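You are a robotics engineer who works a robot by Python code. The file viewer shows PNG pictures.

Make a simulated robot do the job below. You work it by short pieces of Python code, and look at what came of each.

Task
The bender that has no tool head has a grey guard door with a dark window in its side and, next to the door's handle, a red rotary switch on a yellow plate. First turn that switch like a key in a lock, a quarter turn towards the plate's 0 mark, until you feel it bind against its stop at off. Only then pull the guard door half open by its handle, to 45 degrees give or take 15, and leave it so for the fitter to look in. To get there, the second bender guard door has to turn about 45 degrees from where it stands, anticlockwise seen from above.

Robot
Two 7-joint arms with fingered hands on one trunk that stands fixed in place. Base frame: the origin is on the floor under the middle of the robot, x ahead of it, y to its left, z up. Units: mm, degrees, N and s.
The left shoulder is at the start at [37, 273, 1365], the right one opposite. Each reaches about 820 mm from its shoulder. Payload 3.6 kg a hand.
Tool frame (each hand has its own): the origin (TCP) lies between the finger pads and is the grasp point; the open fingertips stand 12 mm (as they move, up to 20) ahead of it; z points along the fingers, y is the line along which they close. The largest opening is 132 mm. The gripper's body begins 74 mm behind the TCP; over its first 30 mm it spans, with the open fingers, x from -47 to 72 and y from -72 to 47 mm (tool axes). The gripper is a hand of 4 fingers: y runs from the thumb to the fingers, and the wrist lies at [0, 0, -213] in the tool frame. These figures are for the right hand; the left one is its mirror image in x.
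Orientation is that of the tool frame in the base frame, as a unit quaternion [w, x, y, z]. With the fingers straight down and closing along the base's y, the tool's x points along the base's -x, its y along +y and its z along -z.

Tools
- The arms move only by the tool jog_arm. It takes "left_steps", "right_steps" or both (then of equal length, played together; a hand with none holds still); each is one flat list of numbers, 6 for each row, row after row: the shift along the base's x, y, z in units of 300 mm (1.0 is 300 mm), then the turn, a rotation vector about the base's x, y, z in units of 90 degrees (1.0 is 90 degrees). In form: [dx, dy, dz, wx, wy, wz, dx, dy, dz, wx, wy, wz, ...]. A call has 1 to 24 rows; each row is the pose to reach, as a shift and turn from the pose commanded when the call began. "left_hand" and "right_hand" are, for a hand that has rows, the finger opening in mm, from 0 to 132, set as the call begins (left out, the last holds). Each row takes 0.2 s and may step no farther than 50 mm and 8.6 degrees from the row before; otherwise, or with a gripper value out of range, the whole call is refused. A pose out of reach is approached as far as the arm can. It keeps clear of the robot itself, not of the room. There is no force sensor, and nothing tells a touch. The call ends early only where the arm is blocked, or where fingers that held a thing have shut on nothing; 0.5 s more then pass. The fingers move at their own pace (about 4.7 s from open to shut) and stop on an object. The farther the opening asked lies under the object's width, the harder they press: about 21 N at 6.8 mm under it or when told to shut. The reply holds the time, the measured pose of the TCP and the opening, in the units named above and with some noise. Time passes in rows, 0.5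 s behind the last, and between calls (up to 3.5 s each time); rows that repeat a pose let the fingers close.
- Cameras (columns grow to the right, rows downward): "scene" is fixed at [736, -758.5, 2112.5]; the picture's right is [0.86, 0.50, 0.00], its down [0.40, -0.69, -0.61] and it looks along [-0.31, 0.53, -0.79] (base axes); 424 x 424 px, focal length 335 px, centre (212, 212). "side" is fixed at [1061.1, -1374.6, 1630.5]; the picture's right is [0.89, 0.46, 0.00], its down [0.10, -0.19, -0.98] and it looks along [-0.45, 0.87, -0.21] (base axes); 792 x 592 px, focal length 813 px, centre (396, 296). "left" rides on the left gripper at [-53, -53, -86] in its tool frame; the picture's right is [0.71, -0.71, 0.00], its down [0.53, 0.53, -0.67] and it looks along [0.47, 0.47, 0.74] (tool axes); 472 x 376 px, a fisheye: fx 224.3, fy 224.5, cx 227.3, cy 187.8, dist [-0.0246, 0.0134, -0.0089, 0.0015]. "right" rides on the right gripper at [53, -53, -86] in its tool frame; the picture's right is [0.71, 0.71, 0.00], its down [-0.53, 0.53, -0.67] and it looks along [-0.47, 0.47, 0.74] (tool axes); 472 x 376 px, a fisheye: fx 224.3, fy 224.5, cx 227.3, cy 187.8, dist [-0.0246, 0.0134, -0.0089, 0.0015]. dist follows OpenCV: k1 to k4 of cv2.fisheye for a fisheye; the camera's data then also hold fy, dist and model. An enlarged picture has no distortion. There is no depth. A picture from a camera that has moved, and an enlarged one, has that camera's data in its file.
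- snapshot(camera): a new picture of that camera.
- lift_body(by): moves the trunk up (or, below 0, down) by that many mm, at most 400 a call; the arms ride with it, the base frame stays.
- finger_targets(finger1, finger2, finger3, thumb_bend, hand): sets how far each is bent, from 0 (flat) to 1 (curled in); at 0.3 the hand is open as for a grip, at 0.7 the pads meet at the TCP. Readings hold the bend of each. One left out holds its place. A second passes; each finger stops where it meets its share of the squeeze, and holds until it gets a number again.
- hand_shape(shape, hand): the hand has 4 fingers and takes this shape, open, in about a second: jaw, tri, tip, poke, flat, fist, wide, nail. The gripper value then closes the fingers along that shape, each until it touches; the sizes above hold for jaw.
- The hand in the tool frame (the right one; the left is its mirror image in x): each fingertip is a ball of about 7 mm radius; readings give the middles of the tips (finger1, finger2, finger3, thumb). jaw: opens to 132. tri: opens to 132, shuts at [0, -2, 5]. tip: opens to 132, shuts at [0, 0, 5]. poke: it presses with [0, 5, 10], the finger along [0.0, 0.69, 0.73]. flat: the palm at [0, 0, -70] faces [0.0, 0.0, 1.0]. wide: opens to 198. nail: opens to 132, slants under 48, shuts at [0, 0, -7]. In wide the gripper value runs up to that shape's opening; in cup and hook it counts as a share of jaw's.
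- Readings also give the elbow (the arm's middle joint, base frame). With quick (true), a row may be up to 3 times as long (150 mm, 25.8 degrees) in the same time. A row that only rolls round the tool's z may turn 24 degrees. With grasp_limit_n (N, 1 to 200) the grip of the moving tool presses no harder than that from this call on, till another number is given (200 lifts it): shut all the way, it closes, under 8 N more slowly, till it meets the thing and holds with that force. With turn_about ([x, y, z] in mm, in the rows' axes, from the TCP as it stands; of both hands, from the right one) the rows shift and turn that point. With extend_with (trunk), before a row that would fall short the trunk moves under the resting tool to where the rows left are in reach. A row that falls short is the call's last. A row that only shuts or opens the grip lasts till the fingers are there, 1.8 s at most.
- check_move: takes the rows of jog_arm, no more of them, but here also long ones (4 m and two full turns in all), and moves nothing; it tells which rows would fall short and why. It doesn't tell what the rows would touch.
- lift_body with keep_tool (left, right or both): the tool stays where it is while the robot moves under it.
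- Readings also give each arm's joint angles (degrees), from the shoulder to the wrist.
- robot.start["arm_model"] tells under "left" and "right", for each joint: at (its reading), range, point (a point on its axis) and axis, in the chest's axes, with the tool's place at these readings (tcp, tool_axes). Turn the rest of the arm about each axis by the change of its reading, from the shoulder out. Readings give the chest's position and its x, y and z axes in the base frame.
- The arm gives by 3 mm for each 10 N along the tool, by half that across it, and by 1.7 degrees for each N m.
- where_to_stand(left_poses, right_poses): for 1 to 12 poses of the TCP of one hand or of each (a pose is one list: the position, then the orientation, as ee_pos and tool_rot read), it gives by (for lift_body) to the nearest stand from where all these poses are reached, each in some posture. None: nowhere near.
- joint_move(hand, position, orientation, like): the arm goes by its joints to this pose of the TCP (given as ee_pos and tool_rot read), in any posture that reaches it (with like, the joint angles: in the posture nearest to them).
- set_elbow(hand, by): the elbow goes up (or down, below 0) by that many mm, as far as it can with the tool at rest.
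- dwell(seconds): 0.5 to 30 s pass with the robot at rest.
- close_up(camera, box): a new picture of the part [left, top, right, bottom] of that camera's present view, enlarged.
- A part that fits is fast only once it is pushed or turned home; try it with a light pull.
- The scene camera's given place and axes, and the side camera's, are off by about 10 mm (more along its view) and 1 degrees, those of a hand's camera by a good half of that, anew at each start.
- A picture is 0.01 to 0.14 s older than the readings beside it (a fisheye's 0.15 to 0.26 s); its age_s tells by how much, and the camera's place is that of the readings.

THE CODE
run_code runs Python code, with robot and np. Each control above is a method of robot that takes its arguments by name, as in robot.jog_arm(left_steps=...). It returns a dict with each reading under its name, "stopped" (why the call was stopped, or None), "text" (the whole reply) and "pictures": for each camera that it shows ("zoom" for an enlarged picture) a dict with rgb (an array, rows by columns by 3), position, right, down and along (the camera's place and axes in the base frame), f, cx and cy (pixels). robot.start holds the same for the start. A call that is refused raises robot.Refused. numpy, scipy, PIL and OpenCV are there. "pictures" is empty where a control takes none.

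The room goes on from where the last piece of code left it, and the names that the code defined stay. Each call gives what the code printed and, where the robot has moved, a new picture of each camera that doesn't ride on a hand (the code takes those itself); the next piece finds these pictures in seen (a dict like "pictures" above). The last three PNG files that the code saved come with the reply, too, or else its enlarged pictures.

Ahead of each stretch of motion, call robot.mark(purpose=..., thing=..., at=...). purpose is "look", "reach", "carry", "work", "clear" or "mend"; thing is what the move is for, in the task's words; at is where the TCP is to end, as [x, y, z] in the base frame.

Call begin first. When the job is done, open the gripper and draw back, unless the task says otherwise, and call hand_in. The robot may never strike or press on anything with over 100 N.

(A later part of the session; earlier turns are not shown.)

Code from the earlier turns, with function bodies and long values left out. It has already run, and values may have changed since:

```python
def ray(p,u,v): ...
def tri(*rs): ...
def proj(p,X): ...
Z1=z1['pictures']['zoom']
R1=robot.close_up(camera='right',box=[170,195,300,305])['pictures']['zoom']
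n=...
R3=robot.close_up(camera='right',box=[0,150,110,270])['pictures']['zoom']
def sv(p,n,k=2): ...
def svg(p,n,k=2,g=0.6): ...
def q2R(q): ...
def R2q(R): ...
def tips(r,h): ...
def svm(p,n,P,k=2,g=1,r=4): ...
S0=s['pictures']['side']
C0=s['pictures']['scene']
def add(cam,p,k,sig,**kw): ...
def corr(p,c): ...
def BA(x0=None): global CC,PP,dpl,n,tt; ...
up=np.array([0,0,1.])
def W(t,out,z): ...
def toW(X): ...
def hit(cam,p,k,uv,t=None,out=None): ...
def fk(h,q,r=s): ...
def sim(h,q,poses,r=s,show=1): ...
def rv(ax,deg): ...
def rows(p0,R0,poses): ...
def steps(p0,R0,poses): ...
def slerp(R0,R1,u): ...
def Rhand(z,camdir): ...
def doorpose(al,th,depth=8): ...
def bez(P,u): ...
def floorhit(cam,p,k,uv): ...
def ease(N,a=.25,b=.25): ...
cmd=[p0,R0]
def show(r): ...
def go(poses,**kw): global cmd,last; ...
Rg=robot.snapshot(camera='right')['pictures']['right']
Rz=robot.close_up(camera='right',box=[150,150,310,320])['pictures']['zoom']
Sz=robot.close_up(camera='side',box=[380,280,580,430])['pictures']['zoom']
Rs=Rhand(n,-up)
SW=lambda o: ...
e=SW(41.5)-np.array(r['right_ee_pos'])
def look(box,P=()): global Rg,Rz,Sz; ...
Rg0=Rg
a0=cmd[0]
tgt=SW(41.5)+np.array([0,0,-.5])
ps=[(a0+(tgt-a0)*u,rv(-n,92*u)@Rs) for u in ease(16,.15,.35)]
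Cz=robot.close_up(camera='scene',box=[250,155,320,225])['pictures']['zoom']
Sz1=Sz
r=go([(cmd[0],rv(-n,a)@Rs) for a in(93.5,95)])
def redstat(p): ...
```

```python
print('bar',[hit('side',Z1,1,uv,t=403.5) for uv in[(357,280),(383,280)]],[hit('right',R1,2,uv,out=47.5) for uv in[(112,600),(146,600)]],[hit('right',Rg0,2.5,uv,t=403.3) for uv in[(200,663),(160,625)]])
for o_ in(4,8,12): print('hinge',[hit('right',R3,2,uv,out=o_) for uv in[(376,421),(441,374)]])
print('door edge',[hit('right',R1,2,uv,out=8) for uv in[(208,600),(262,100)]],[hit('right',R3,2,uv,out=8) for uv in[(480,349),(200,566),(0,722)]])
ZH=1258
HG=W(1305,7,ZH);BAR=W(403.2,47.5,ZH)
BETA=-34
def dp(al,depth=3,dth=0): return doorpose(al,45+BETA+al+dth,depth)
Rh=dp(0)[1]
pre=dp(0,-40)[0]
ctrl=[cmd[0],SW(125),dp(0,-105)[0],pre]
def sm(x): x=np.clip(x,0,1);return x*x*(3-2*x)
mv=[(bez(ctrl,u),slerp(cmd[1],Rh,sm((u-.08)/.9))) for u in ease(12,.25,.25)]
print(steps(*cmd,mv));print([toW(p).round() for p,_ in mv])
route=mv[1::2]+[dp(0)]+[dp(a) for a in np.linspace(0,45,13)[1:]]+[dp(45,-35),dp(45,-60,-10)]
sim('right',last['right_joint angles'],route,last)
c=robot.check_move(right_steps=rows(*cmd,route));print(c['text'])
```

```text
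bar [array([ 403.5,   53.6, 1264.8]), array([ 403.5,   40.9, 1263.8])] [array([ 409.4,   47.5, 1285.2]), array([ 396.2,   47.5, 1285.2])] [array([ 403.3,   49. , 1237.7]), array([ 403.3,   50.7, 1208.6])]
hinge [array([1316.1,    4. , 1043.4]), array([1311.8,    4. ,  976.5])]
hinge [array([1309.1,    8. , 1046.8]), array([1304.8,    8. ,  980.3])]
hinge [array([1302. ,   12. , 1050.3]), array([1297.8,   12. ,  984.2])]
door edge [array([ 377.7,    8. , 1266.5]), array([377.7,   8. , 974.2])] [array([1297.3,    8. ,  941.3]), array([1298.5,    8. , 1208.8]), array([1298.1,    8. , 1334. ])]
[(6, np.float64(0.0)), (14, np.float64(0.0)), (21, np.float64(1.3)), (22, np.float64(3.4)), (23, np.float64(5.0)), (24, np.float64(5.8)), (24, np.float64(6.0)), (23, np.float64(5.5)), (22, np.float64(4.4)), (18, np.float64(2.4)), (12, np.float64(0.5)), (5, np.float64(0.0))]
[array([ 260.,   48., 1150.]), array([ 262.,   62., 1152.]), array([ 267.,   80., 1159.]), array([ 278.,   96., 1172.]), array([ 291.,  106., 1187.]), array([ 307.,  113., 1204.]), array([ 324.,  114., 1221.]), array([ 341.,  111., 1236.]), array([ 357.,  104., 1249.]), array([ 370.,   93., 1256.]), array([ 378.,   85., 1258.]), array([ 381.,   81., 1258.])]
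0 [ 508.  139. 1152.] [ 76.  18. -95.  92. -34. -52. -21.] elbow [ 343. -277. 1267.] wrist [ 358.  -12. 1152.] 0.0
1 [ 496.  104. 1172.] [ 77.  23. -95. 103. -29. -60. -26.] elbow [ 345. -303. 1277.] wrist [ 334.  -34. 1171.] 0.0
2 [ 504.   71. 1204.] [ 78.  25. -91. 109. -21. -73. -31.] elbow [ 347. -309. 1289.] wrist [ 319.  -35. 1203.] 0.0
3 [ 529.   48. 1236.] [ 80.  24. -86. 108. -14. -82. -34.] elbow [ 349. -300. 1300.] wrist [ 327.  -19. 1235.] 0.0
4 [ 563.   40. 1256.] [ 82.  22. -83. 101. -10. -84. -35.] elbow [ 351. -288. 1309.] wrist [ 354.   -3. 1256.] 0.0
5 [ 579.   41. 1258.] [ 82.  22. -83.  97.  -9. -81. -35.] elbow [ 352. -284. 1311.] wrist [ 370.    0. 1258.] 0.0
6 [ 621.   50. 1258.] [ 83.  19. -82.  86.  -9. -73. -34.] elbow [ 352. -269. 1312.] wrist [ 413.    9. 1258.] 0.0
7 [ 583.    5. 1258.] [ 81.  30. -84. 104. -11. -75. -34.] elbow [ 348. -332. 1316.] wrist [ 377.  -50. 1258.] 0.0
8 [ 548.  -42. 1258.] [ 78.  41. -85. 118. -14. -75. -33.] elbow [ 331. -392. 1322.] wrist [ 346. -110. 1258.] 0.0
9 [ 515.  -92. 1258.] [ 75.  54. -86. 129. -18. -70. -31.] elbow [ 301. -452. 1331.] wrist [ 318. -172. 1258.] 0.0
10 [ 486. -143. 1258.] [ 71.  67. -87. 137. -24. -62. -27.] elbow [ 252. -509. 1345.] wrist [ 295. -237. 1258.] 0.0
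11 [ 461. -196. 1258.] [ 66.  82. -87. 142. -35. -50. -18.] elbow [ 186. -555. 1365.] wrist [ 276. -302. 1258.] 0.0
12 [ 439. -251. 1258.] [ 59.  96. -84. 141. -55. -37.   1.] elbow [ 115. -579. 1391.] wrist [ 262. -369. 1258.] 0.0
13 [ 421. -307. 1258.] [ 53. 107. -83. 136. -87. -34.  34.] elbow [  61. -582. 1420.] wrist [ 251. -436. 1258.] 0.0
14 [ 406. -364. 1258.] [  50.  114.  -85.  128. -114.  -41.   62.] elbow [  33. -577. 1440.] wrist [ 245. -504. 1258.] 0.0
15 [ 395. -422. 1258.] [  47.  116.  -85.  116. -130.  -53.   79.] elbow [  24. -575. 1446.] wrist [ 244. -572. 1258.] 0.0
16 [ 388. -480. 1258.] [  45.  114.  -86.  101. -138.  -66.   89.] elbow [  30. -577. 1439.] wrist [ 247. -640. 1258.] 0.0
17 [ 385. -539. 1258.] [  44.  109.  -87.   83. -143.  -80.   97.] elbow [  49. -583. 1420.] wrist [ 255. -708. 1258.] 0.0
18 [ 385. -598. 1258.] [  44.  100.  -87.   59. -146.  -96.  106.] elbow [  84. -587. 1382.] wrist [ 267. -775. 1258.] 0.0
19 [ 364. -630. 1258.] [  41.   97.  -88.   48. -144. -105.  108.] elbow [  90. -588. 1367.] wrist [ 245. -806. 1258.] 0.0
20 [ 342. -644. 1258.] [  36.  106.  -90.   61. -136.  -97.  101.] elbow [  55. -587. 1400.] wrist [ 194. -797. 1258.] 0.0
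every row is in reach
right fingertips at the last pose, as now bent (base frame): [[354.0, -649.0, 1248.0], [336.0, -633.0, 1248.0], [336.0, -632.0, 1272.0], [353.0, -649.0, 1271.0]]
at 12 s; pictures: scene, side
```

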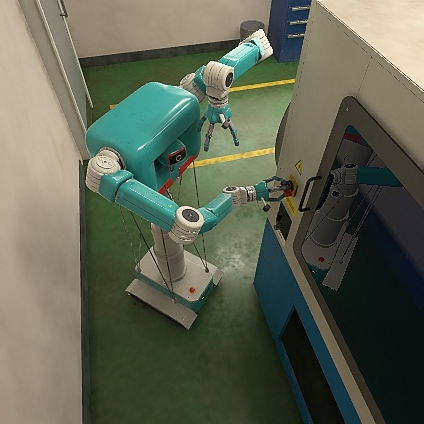

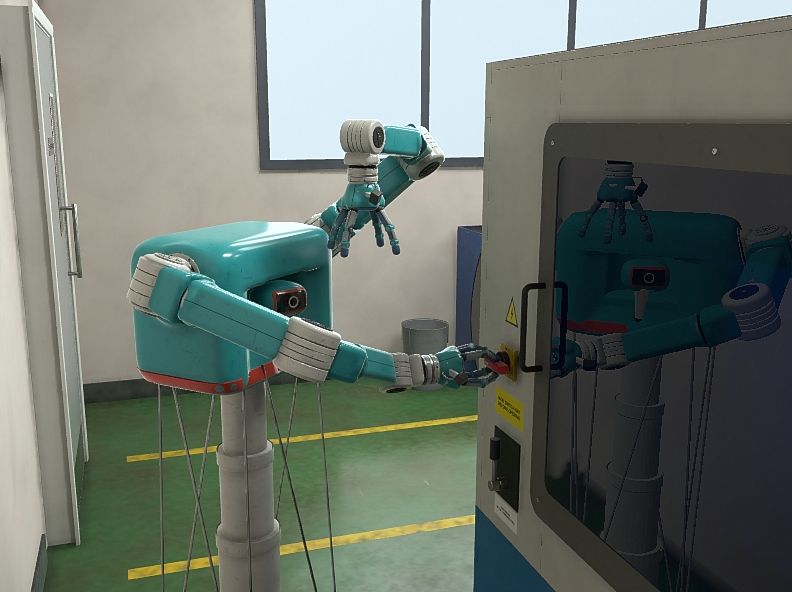

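```python
robot.mark(purpose='clear',thing='red rotary switch',at=[float(v) for v in cmd[0]])
r=go([(cmd[0],cmd[1])],right_hand=52)
if r['right_gripper_width']>40:
    robot.mark(purpose='reach',thing='guard door handle',at=[float(v) for v in dp(0)[0]])
    r=go(mv)
P=[W(403.2,47.5,z) for z in(1200,1230,1258,1290,1320)]+list(tips(r,'right'))
look([430,260,610,395],P)
Cz=robot.close_up(camera='scene',box=[250,145,340,235])['pictures']['zoom'];svm(corr(Cz,CC['scene']),'c',P,2,.7)
```

```text
t 13.6 stopped None pos [ 520.8  154.5 1152.3] W [ 259.5   41.8 1152.3] err(tool) [-1.9 -2.  -0.3] roterr(tool) [0.11 0.05 0.02]
  width 52.1 bend [0.54, 0.54, 0.54, 0.55] tips [[34.4, -0.2, 5.5], [0.4, 33.4, 5.1], [-32.7, -0.3, 5.8], [0.3, -32.1, 4.7]]
  q [76.9, 15.1, -94.6, 86.9, -33.5, -49.1, -20.4] elbow [344.0, -262.2, 1266.7] chest [1.9, -0.3, 1334.1] left [289.5, 27.8, 1394.4]
t 16.6 stopped None pos [ 580.6   41.8 1260.7] W [ 381.5   79.4 1260.7] err(tool) [-2.  -1.8  1.4] roterr(tool) [-0.19 -0.17  0.14]
  width 52.1 bend [0.54, 0.54, 0.54, 0.55] tips [[33.6, 0.4, 5.9], [0.4, 33.4, 5.1], [-32.7, -0.3, 5.8], [0.3, -32.1, 4.7]]
  q [82.7, 21.7, -82.9, 97.4, -8.8, -81.1, -34.9] elbow [350.4, -286.5, 1316.1] chest [1.9, -0.3, 1334.3] left [289.3, 28.7, 1394.4]
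at 17 s; pictures: scene, side, a.png, b.png, c.png
```

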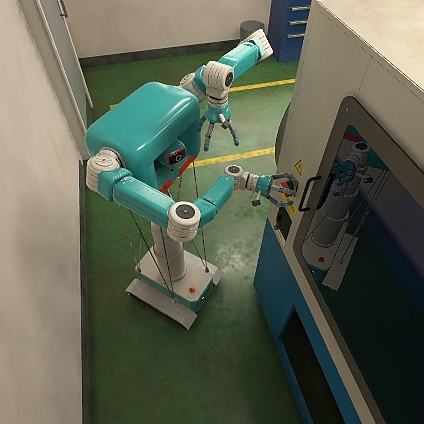

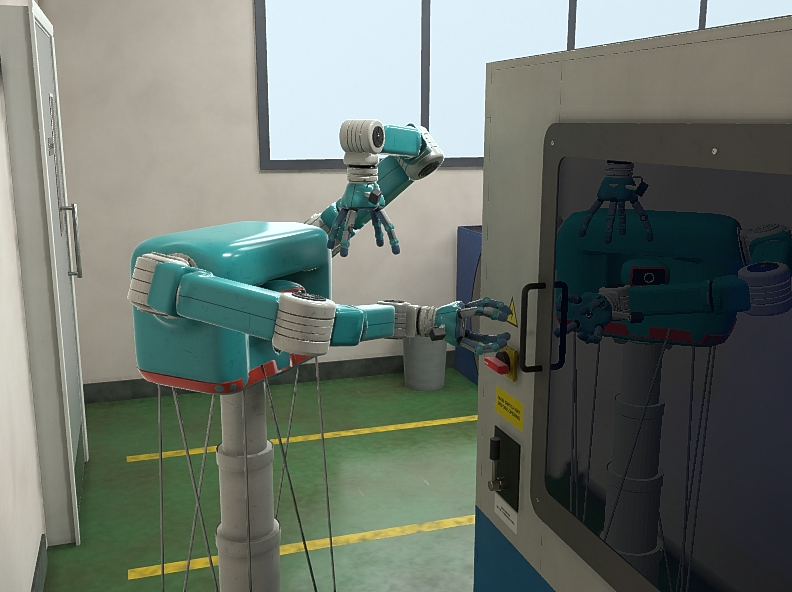

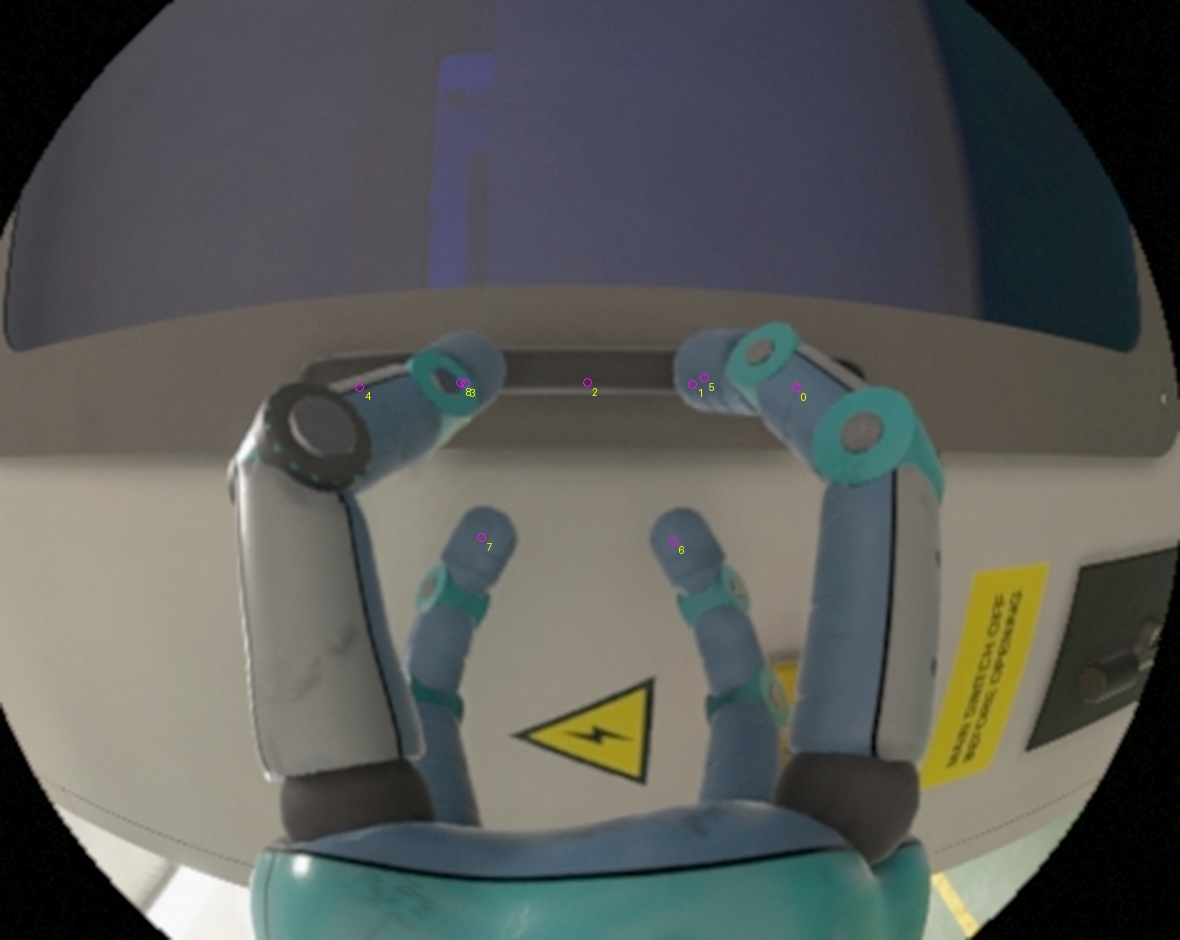

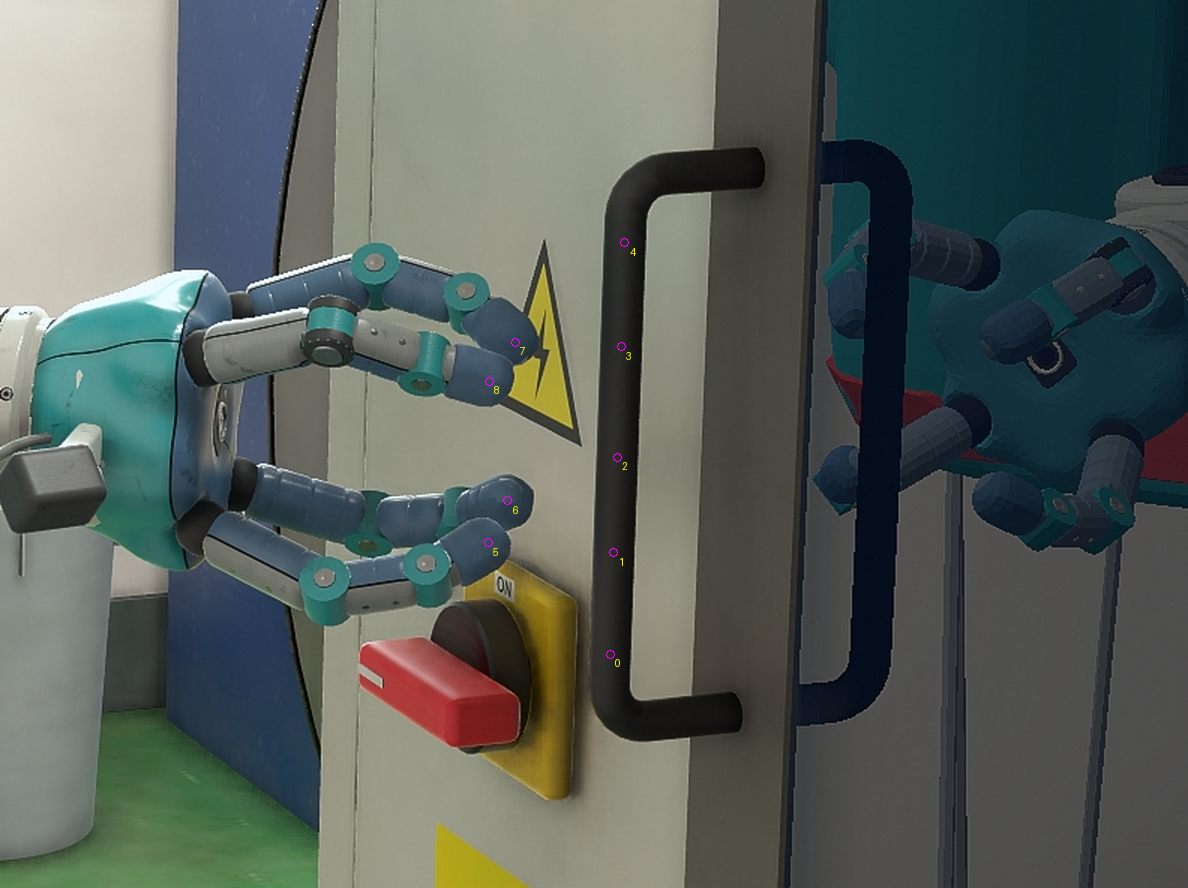

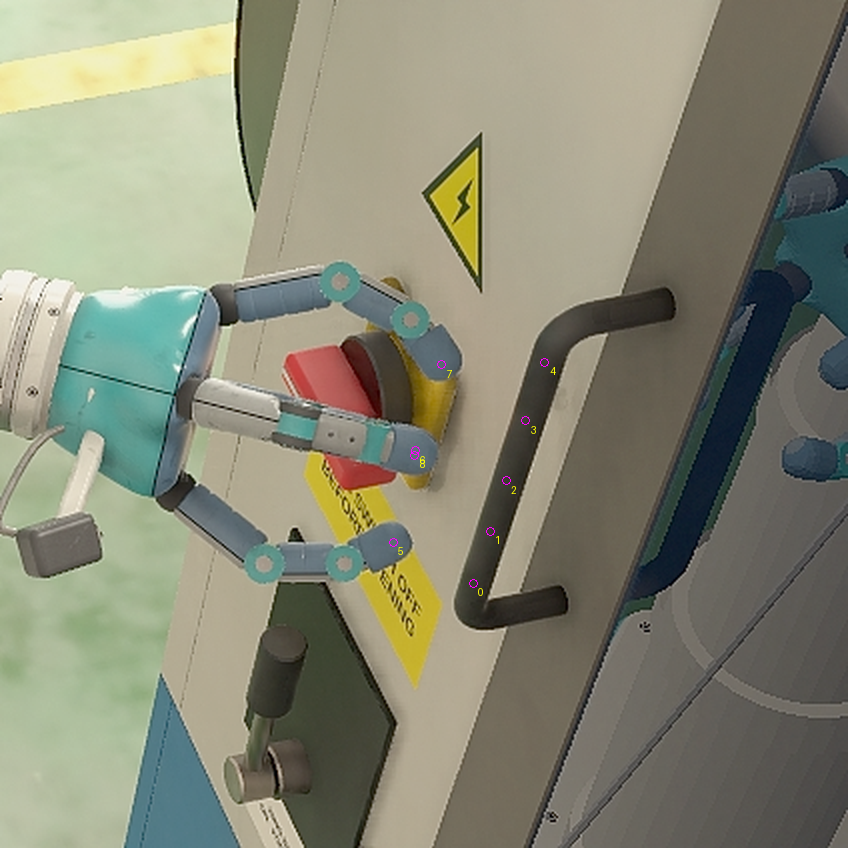

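```python
print(hit('right',Rg,2.5,(587,372),out=47.5),hit('right',Rg,2.5,(587,449),out=8),hit('right',Rg,2.5,(509,736),out=0),hit('right',Rg,2.5,(655,676),out=0))
BAR=W(405,47.6,ZH)
robot.mark(purpose='reach',thing='guard door handle',at=[float(v) for v in dp(0)[0]])
a0=cmd[0];tgt=dp(0)[0]
r=go([(a0+(tgt-a0)*u,Rh) for u in ease(4,.3,.5)],right_hand=46)
if r['stopped'] is None and np.linalg.norm((np.array(r['right_ee_pos'])-tgt)[:2])<3.5:
    r=go([(cmd[0],cmd[1])],right_hand=0)
look([430,260,610,395])
Cz=robot.close_up(camera='scene',box=[250,145,340,235])['pictures']['zoom'];svm(corr(Cz,CC['scene']),'c',[],2,.7)
```

```text
[ 406.    47.5 1258. ] [ 381.5    8.  1256.8] [ 261.9    0.  1287.7] [ 291.3    0.  1229. ]
t 17.9 stopped None pos [ 622.1   48.4 1259.8] W [ 406.2   45.4 1259.8] err(tool) [-1.5 -1.1 -0.5] roterr(tool) [-0.19 -0.17  0.14]
  width 45.1 bend [0.56, 0.56, 0.56, 0.56] tips [[29.0, 0.1, 5.2], [-0.2, 29.1, 4.0], [-29.2, 0.4, 4.8], [-0.2, -29.5, 4.9]]
  q [83.9, 19.4, -83.1, 86.6, -8.2, -72.8, -33.4] elbow [353.3, -268.8, 1317.3] chest [1.9, -0.3, 1334.5] left [289.3, 28.8, 1394.4]
t 20.0 stopped None pos [ 626.6   45.4 1259.4] W [ 411.5   44.3 1259.4] err(tool) [ 1.5 -3.5  3.3] roterr(tool) [0.23 0.1  0.16]
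  width 10.5 bend [0.73, 0.72, 0.72, 0.67] tips [[3.7, -0.5, 0.7], [0.0, 5.3, 2.1], [-6.3, 0.0, 1.8], [0.4, -6.8, 2.1]]
  q [83.9, 19.6, -83.1, 86.2, -8.2, -72.5, -33.3] elbow [351.8, -270.3, 1319.5] chest [1.8, -1.3, 1333.1] left [290.6, 27.4, 1394.5]
at 20 s; pictures: scene, side, a.png, b.png, c.png
```

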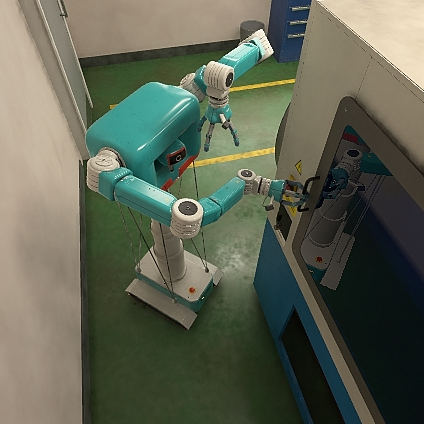

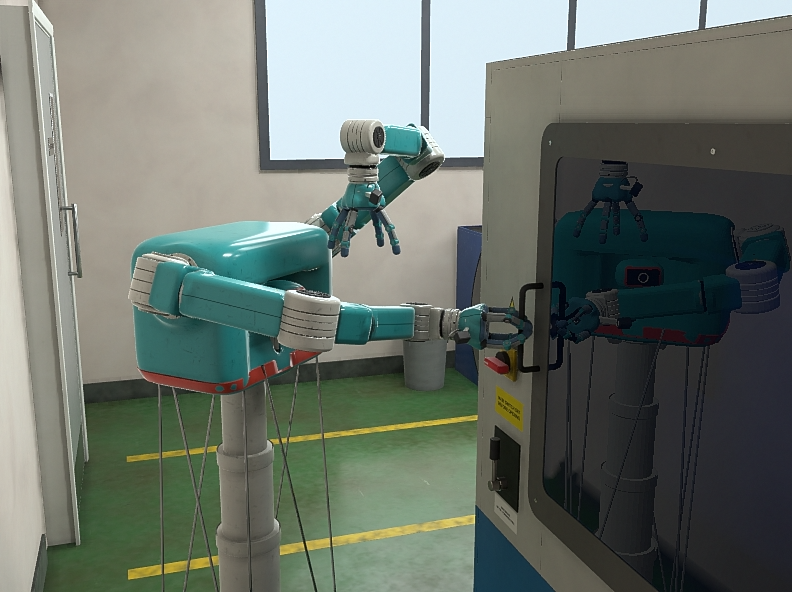

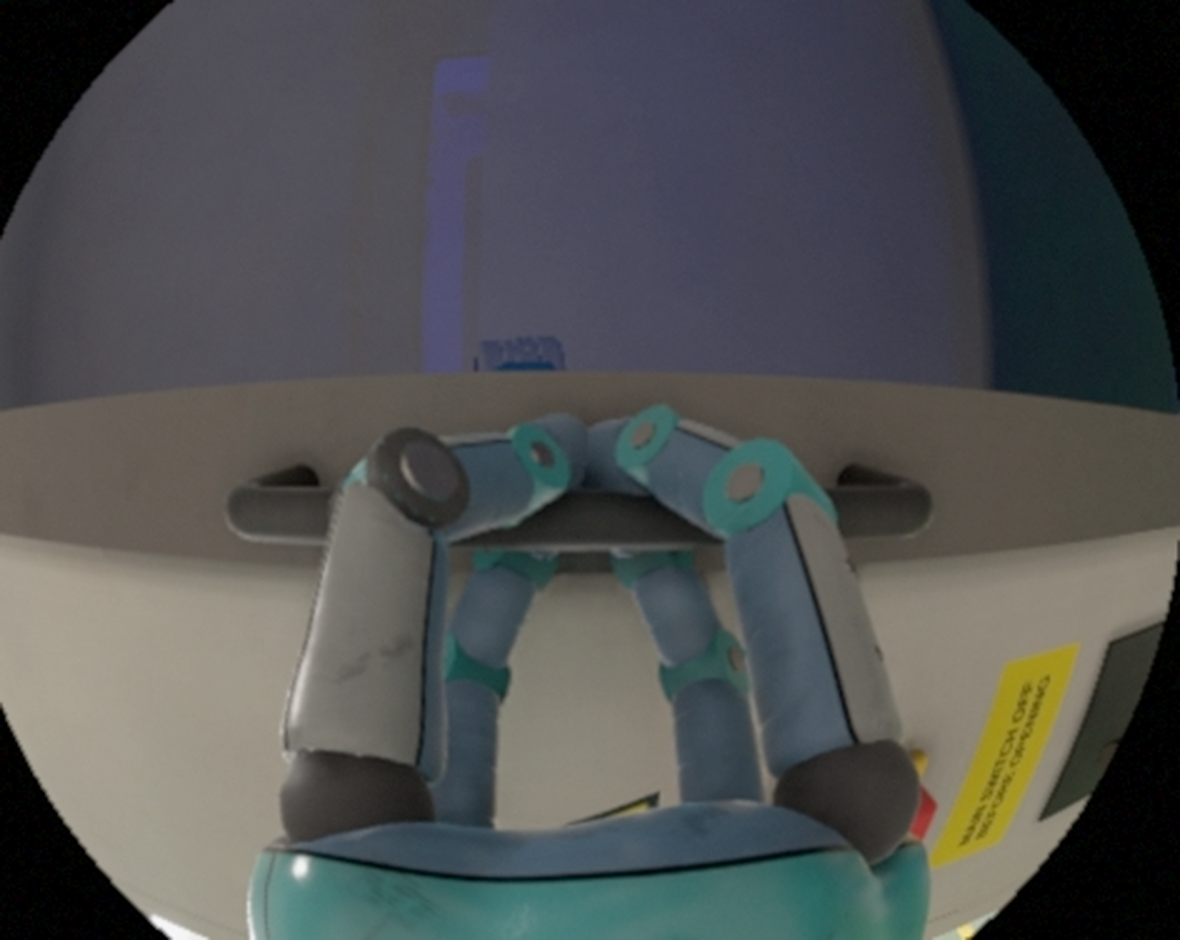

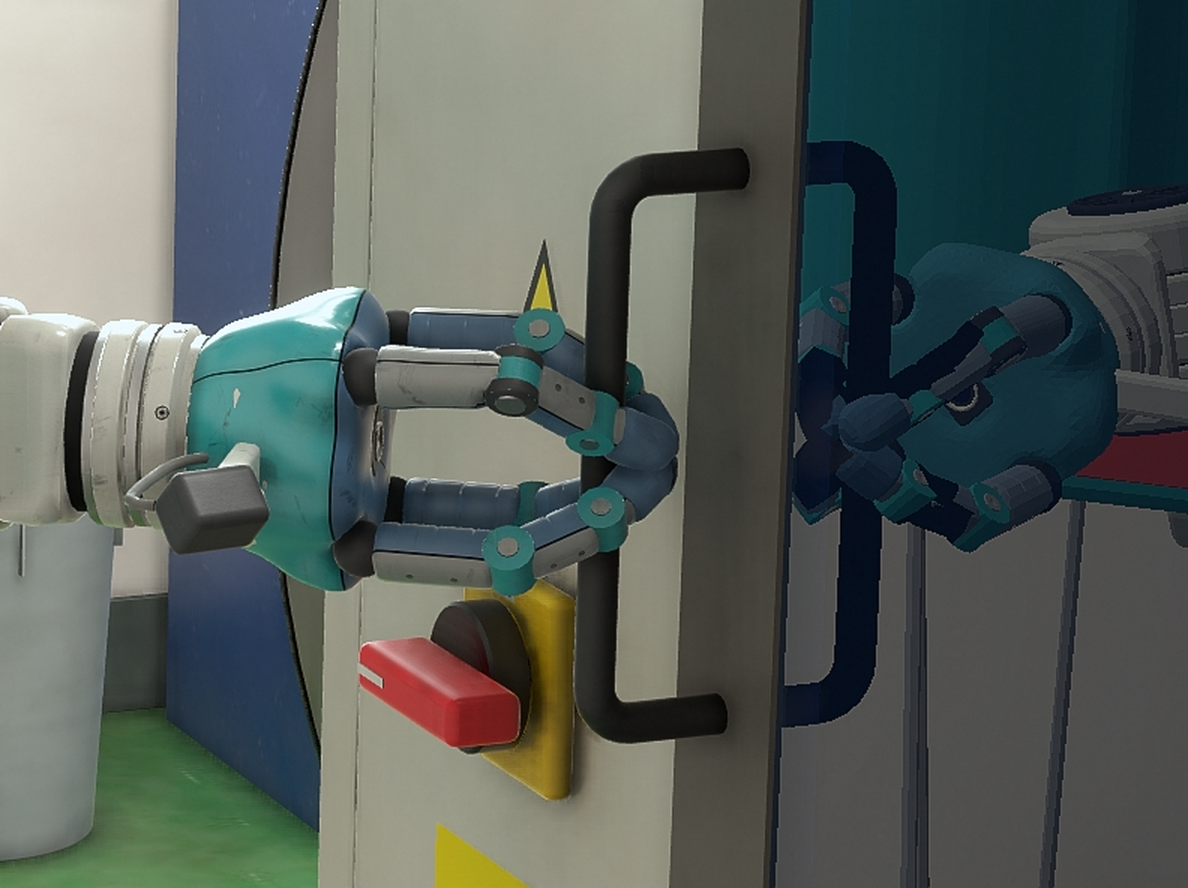

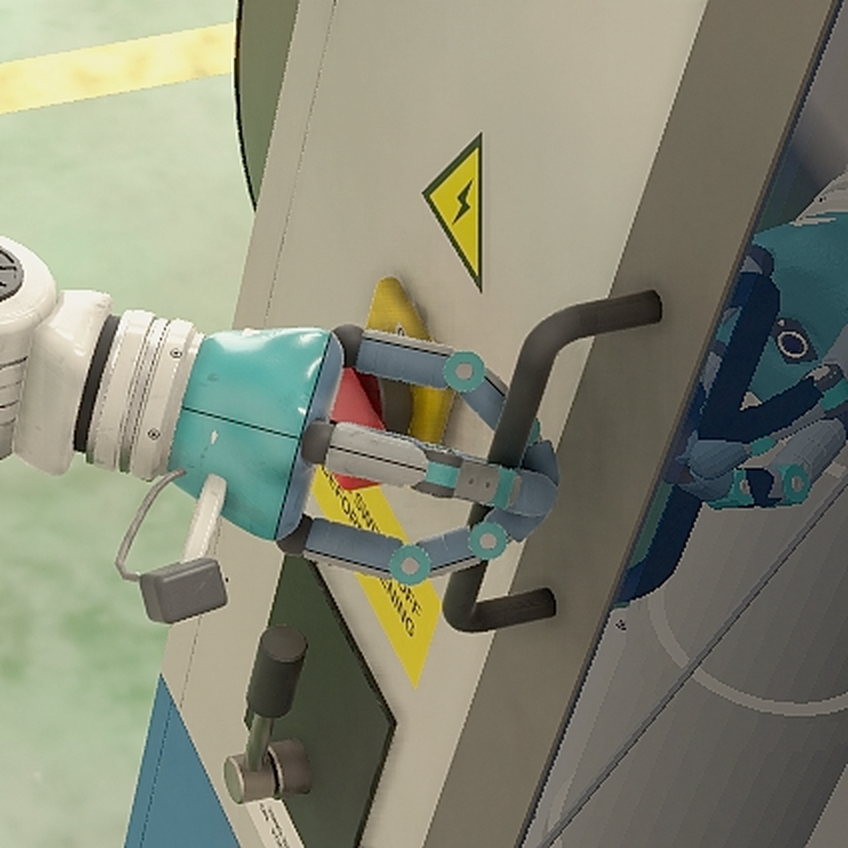

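```python
g0=W(411.2,44.3,ZH);al0=0.35
def arc(al):
    Rz_=rv(up,al-al0);return HG+Rz_@(g0-HG),Rz_@Rh
ps=[arc(al0+(45-al0)*u) for u in ease(24,.3,.3)]
print(steps(*cmd,ps))
c=robot.check_move(right_steps=rows(*cmd,ps));print(c['text'])
if 'every row is in reach' in c['text']:
    robot.mark(purpose='work',thing='guard door',at=[float(v) for v in ps[-1][0]])
    r=go(ps);print(r['text'])
Rg=robot.snapshot(camera='right')['pictures']['right'];svm(Rg,'a',[],2.5,.7)
Lg=robot.snapshot(camera='left')['pictures']['left'];svm(Lg,'b',[],2.5,.8)
```

```text
[(7, np.float64(0.3)), (11, np.float64(0.7)), (16, np.float64(1.0)), (22, np.float64(1.4)), (27, np.float64(1.7)), (33, np.float64(2.1)), (38, np.float64(2.4)), (39, np.float64(2.5)), (39, np.float64(2.5)), (39, np.float64(2.5)), (39, np.float64(2.5)), (39, np.float64(2.5)), (39, np.float64(2.5)), (39, np.float64(2.5)), (39, np.float64(2.5)), (39, np.float64(2.5)), (39, np.float64(2.5)), (38, np.float64(2.4)), (33, np.float64(2.1)), (27, np.float64(1.7)), (22, np.float64(1.4)), (16, np.float64(1.0)), (11, np.float64(0.7)), (5, np.float64(0.3))]
every row is in reach
right fingertips at the last pose, as now bent (base frame): [[394.0, -593.0, 1257.0], [389.0, -589.0, 1256.0], [389.0, -588.0, 1264.0], [396.0, -593.0, 1265.0]]
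t 23.5 stopped stopped in row 13 (right hand): the held thing left the tool; the commanded pose is now the measured one pos [ 449.5 -248.5 1259.8] W [ 493.7  377.5 1259.8] err(tool) [-104.3  101.7  316.6] roterr(tool) [15.72 15.85  0.1 ]
  width 0.2 bend [0.69, 0.7, 0.71, 0.7] tips [[2.7, 0.6, 9.2], [-0.1, 6.3, 5.9], [-4.8, -0.2, 3.4], [0.0, -5.3, 4.9]]
  q [61.1, 95.0, -84.7, 139.9, -52.3, -36.9, 0.2] elbow [122.6, -579.5, 1390.3] chest [2.0, -1.2, 1332.5] left [290.0, 27.6, 1394.7]
t: 23.5
left_ee_pos: [290.0, 27.6, 1394.7]
left_tool_rot: [-0.001, 0.0, 1.0, 0.0]
left_gripper_width: 132.2
left_shape: jaw
left_bend: [0.3, 0.3, 0.3, 0.3]
left_fingertips: [[-72.4, -0.3, 5.3], [0.4, 73.5, 5.5], [72.7, 0.5, 4.9], [-0.7, -72.9, 4.9]]
left_joint angles: [125.9, 40.6, -71.5, 100.6, -48.7, 94.6, 1.2]
left_elbow: [270.1, 313.5, 1565.6]
right_ee_pos: [449.5, -248.5, 1259.8]
right_tool_rot: [0.703, -0.447, 0.549, -0.071]
right_gripper_width: 0.2
right_shape: jaw
right_bend: [0.69, 0.7, 0.71, 0.7]
right_fingertips: [[2.7, 0.6, 9.2], [-0.1, 6.3, 5.9], [-4.8, -0.2, 3.4], [0.0, -5.3, 4.9]]
right_joint angles: [61.1, 95.0, -84.7, 139.9, -52.3, -36.9, 0.2]
right_elbow: [122.6, -579.5, 1390.3]
right joints allow a turn about the tool's z of: [340.0, -180.0]
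trunk travel left (down, up): [-610.0, 65.0]
chest position: [2.0, -1.2, 1332.5]
chest axes: [[1.0, 0.0, -0.0024], [0.0, 1.0, 0.0001], [0.0024, -0.0001, 1.0]]
stopped in row 13 (right hand): the held thing left the tool; the commanded pose is now the measured one
at 24 s; pictures: scene, side, a.png, b.png
```

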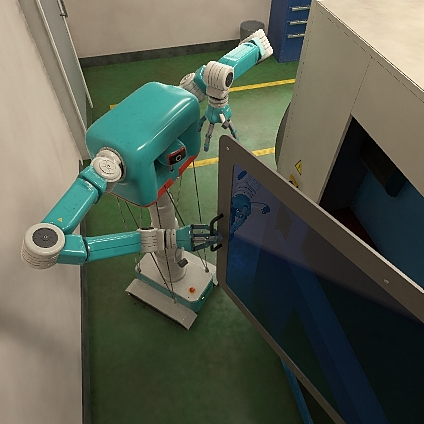

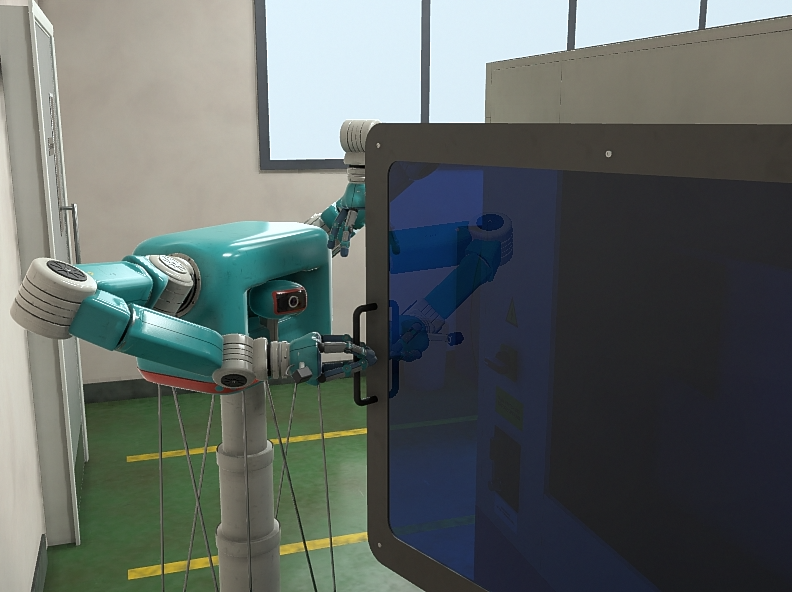

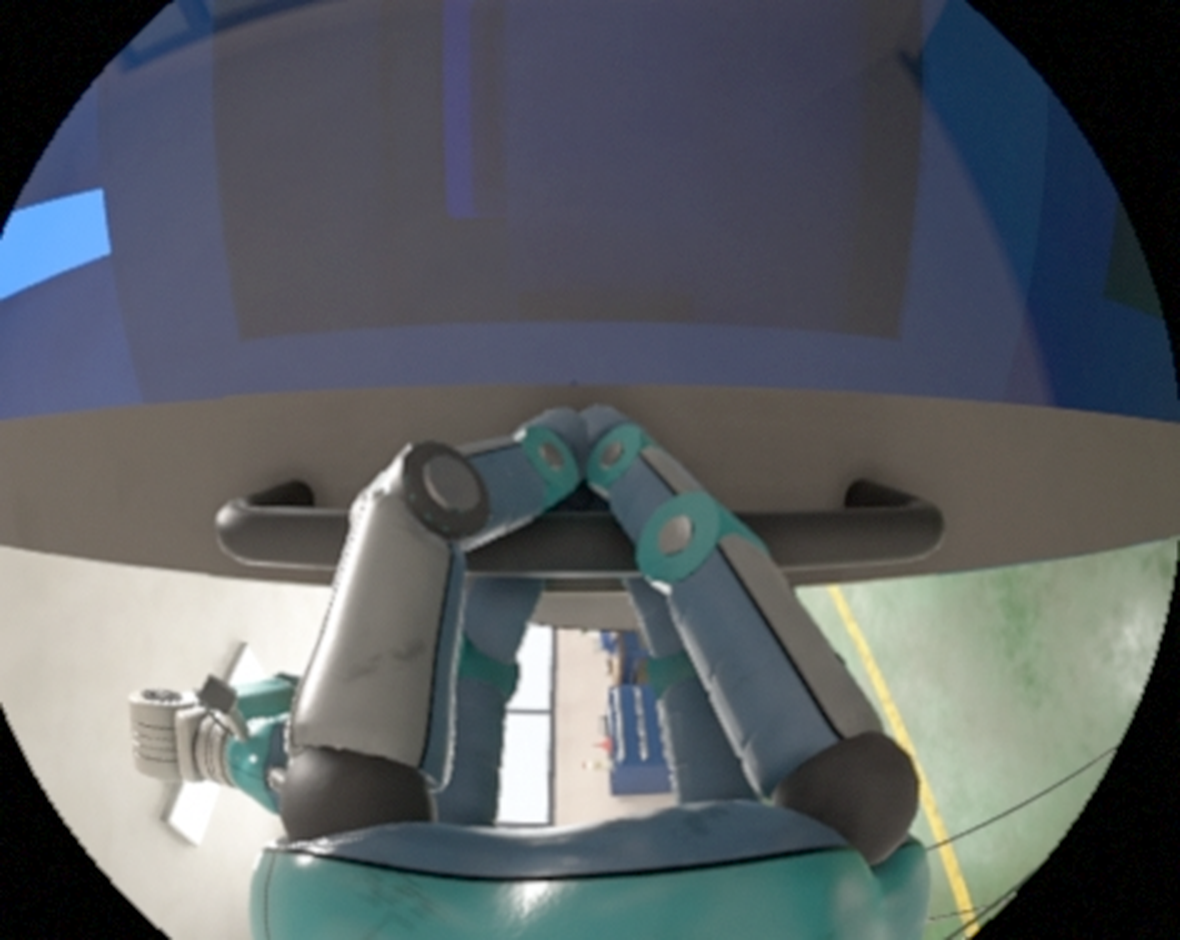

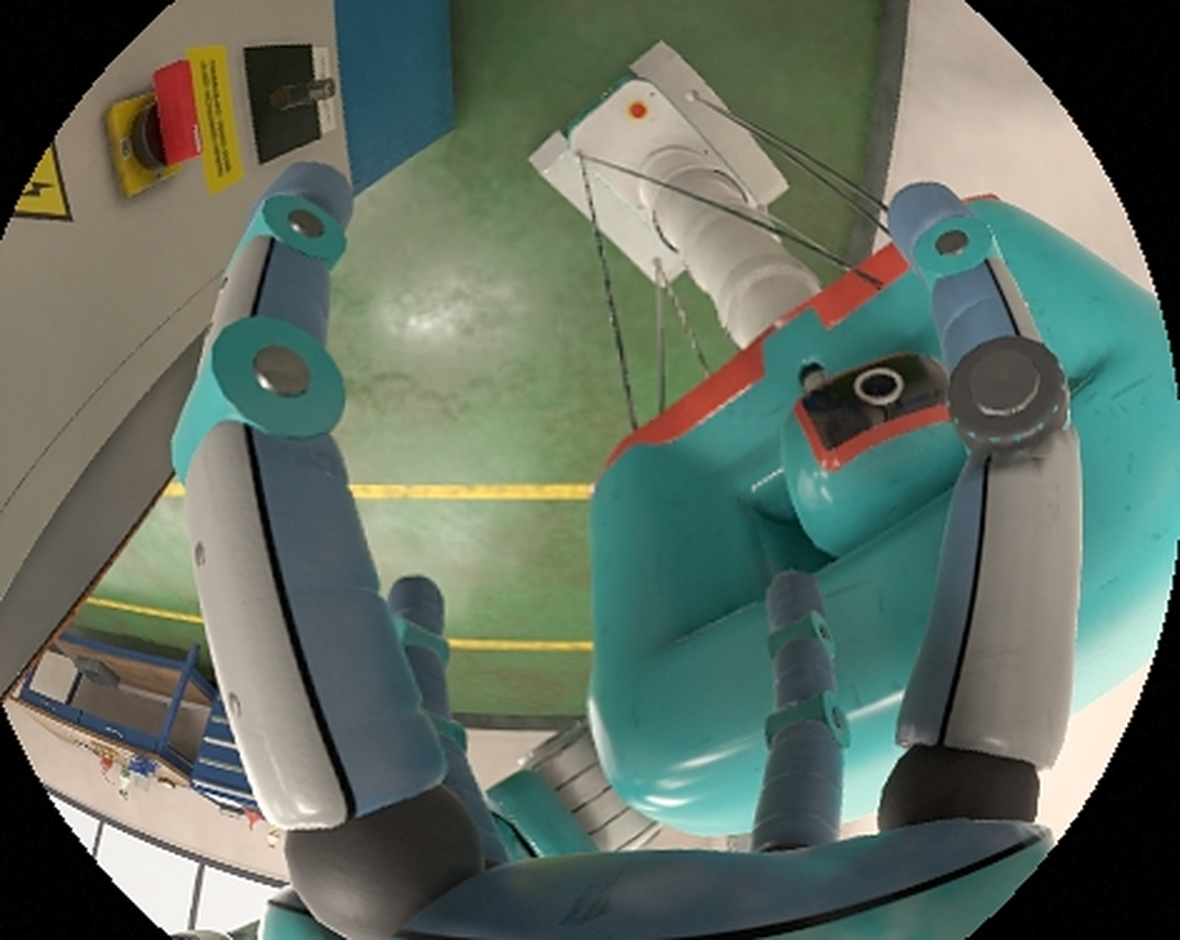

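```python
cmd=[np.array(last['right_ee_pos']),q2R(last['right_tool_rot'])]
def ang(p): 
    a=(p-HG)[:2];b=(g0-HG)[:2];return al0+np.degrees(np.arctan2(b[0]*a[1]-b[1]*a[0],a@b)),np.linalg.norm(a),np.linalg.norm(b)
print(ang(cmd[0]))
def dpt(X,al): return HG+rv(up,al)@(X-HG)
Sa=robot.close_up(camera='side',box=[340,110,472,209])['pictures']['zoom']
Sb=robot.close_up(camera='side',box=[270,290,440,417])['pictures']['zoom']
Ca=robot.close_up(camera='scene',box=[170,130,300,260])['pictures']['zoom']
P=[dpt(X,22.8) for X in(PP['scr'],PP['scr2'],W(405,47.5,1210),W(405,47.5,1310))]
svm(corr(Sa,CC['side']),'a',P,1);svm(corr(Sb,CC['side']),'b',P,1.5,.8);svm(corr(Ca,CC['scene']),'c',P,2.5,.7)
```

```text
(np.float64(22.50442188855419), np.float64(891.8737439399662), np.float64(894.5779619463024))
at 24 s; pictures: a.png, b.png, c.png
```

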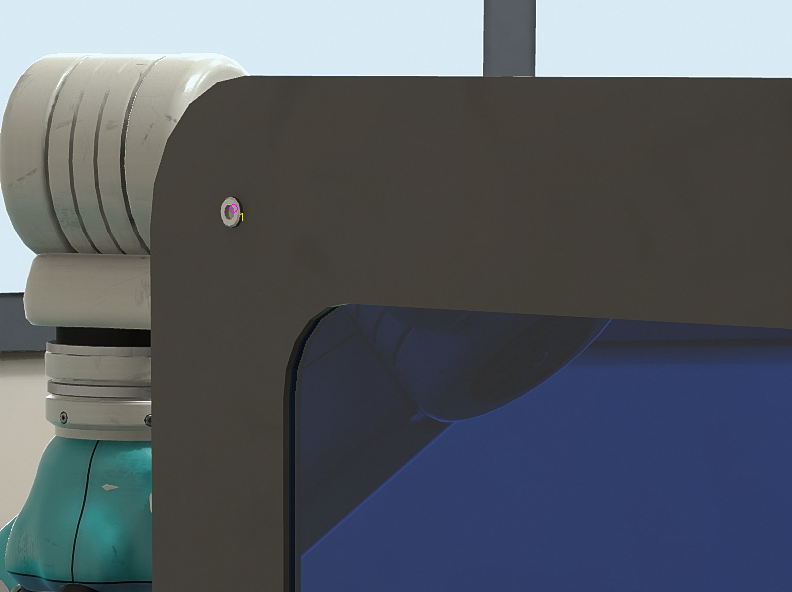

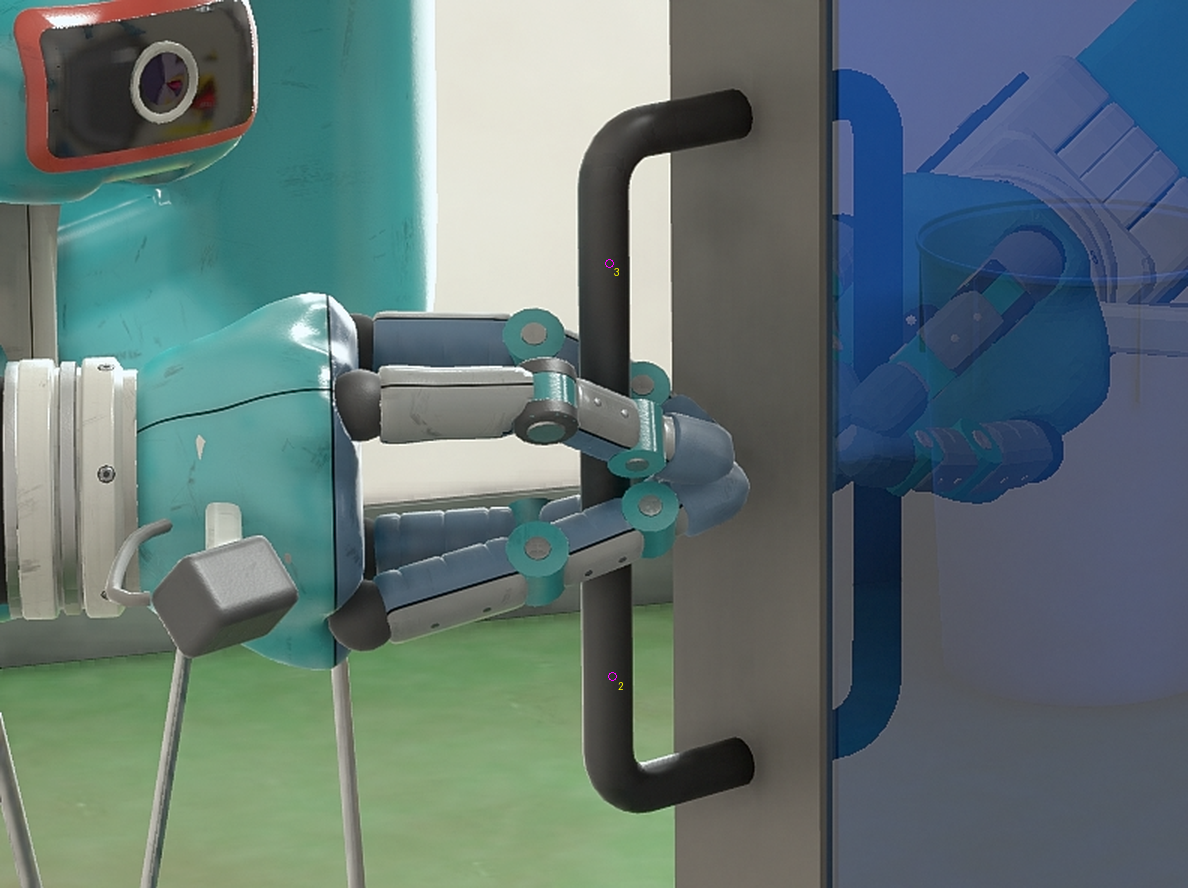

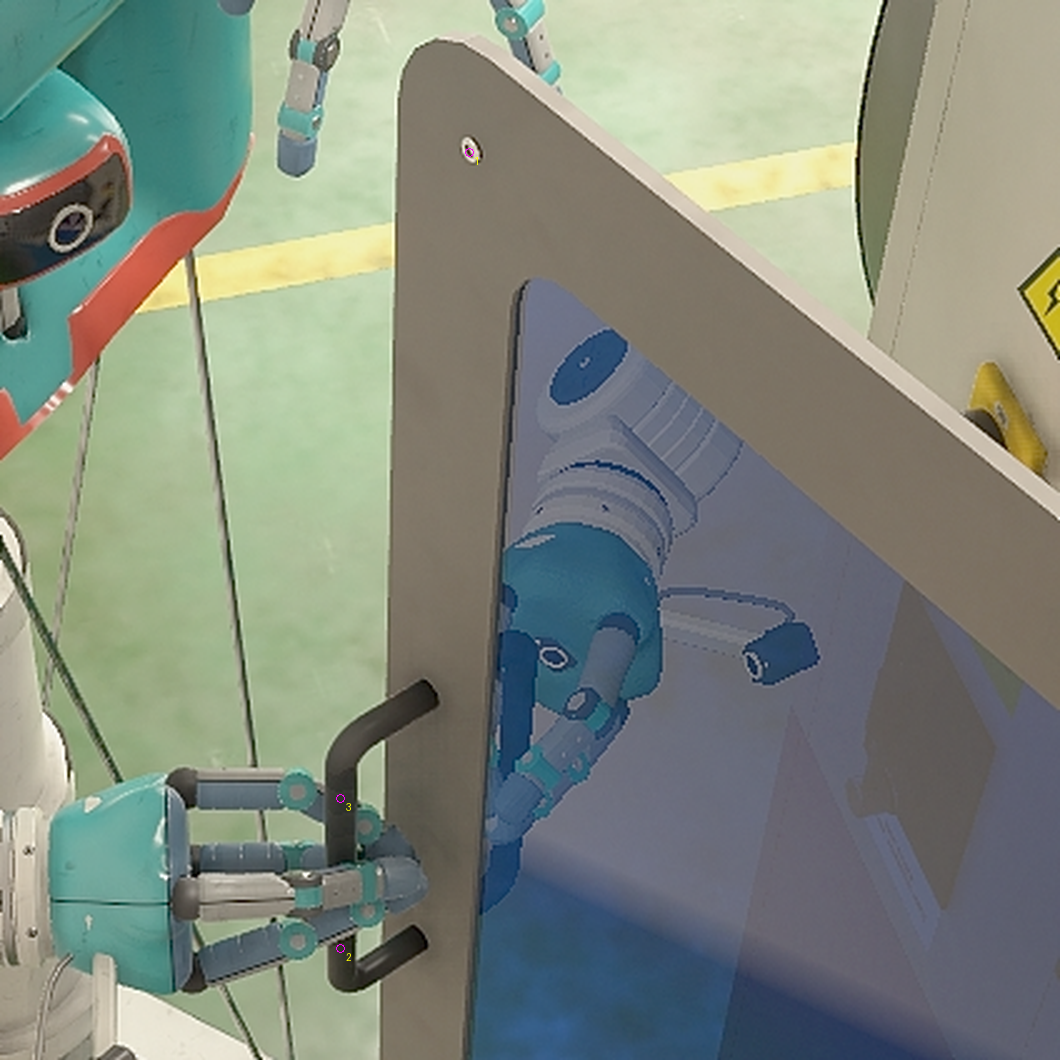

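```python
g1,Rg_=cmd[0].copy(),cmd[1].copy()
def arc2(d):
    Rz_=rv(up,d);return HG+Rz_@(g1-HG),Rz_@Rg_
ps=[arc2(22.4*u) for u in ease(16,.3,.45)]
print(steps(*cmd,ps))
c=robot.check_move(right_steps=rows(*cmd,ps));print(c['text'])
if 'every row is in reach' in c['text']:
    robot.mark(purpose='work',thing='guard door',at=[float(v) for v in ps[-1][0]])
    r=go(ps);print(ang(np.array(r['right_ee_pos'])))
P=[dpt(X,45) for X in(PP['scr'],PP['scr2'],W(405,47.5,1210),W(405,47.5,1310))]
Rg=robot.snapshot(camera='right')['pictures']['right'];svm(corr(Rg,CC['right']),'a',P,2.5,.7)
u,v=proj(corr(S0,CC['side']),cmd[0]);Sb=robot.close_up(camera='side',box=[int(u-110),int(v-80),int(u+90),int(v+70)])['pictures']['zoom']
u,v=proj(corr(C0,CC['scene']),cmd[0]);Ca=robot.close_up(camera='scene',box=[int(u-85),int(v-85),int(u+55),int(v+55)])['pictures']['zoom']
svm(corr(Sb,CC['side']),'b',P,1.5,.8);svm(corr(Ca,CC['scene']),'c',P,2.5,.7)
```

```text
[(6, np.float64(0.4)), (13, np.float64(0.8)), (19, np.float64(1.2)), (26, np.float64(1.7)), (32, np.float64(2.1)), (33, np.float64(2.1)), (33, np.float64(2.1)), (33, np.float64(2.1)), (33, np.float64(2.1)), (31, np.float64(2.0)), (26, np.float64(1.7)), (22, np.float64(1.4)), (17, np.float64(1.1)), (13, np.float64(0.8)), (8, np.float64(0.5)), (4, np.float64(0.2))]
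every row is in reach
right fingertips at the last pose, as now bent (base frame): [[400.0, -584.0, 1258.0], [393.0, -583.0, 1256.0], [393.0, -585.0, 1263.0], [400.0, -588.0, 1264.0]]
t 27.2 stopped None pos [ 391.8 -590.1 1259.7] W [ 694.2  660.  1259.7] err(tool) [-1.5  1.6 -1. ] roterr(tool) [ 0.07 -0.09  0.16]
  width 3.2 bend [0.7, 0.69, 0.7, 0.68] tips [[5.8, -0.1, 5.5], [0.4, 8.4, 4.9], [-5.9, 0.4, 3.4], [0.3, -8.0, 4.9]]
  q [40.6, 100.3, -81.4, 61.4, -147.4, -93.0, 106.6] elbow [80.8, -589.2, 1384.3] chest [2.1, -0.4, 1332.7] left [289.7, 27.1, 1395.1]
(np.float64(44.872639948282654), np.float64(894.2018276813554), np.float64(894.5779619463024))
at 27 s; pictures: scene, side, a.png, b.png, c.png
```

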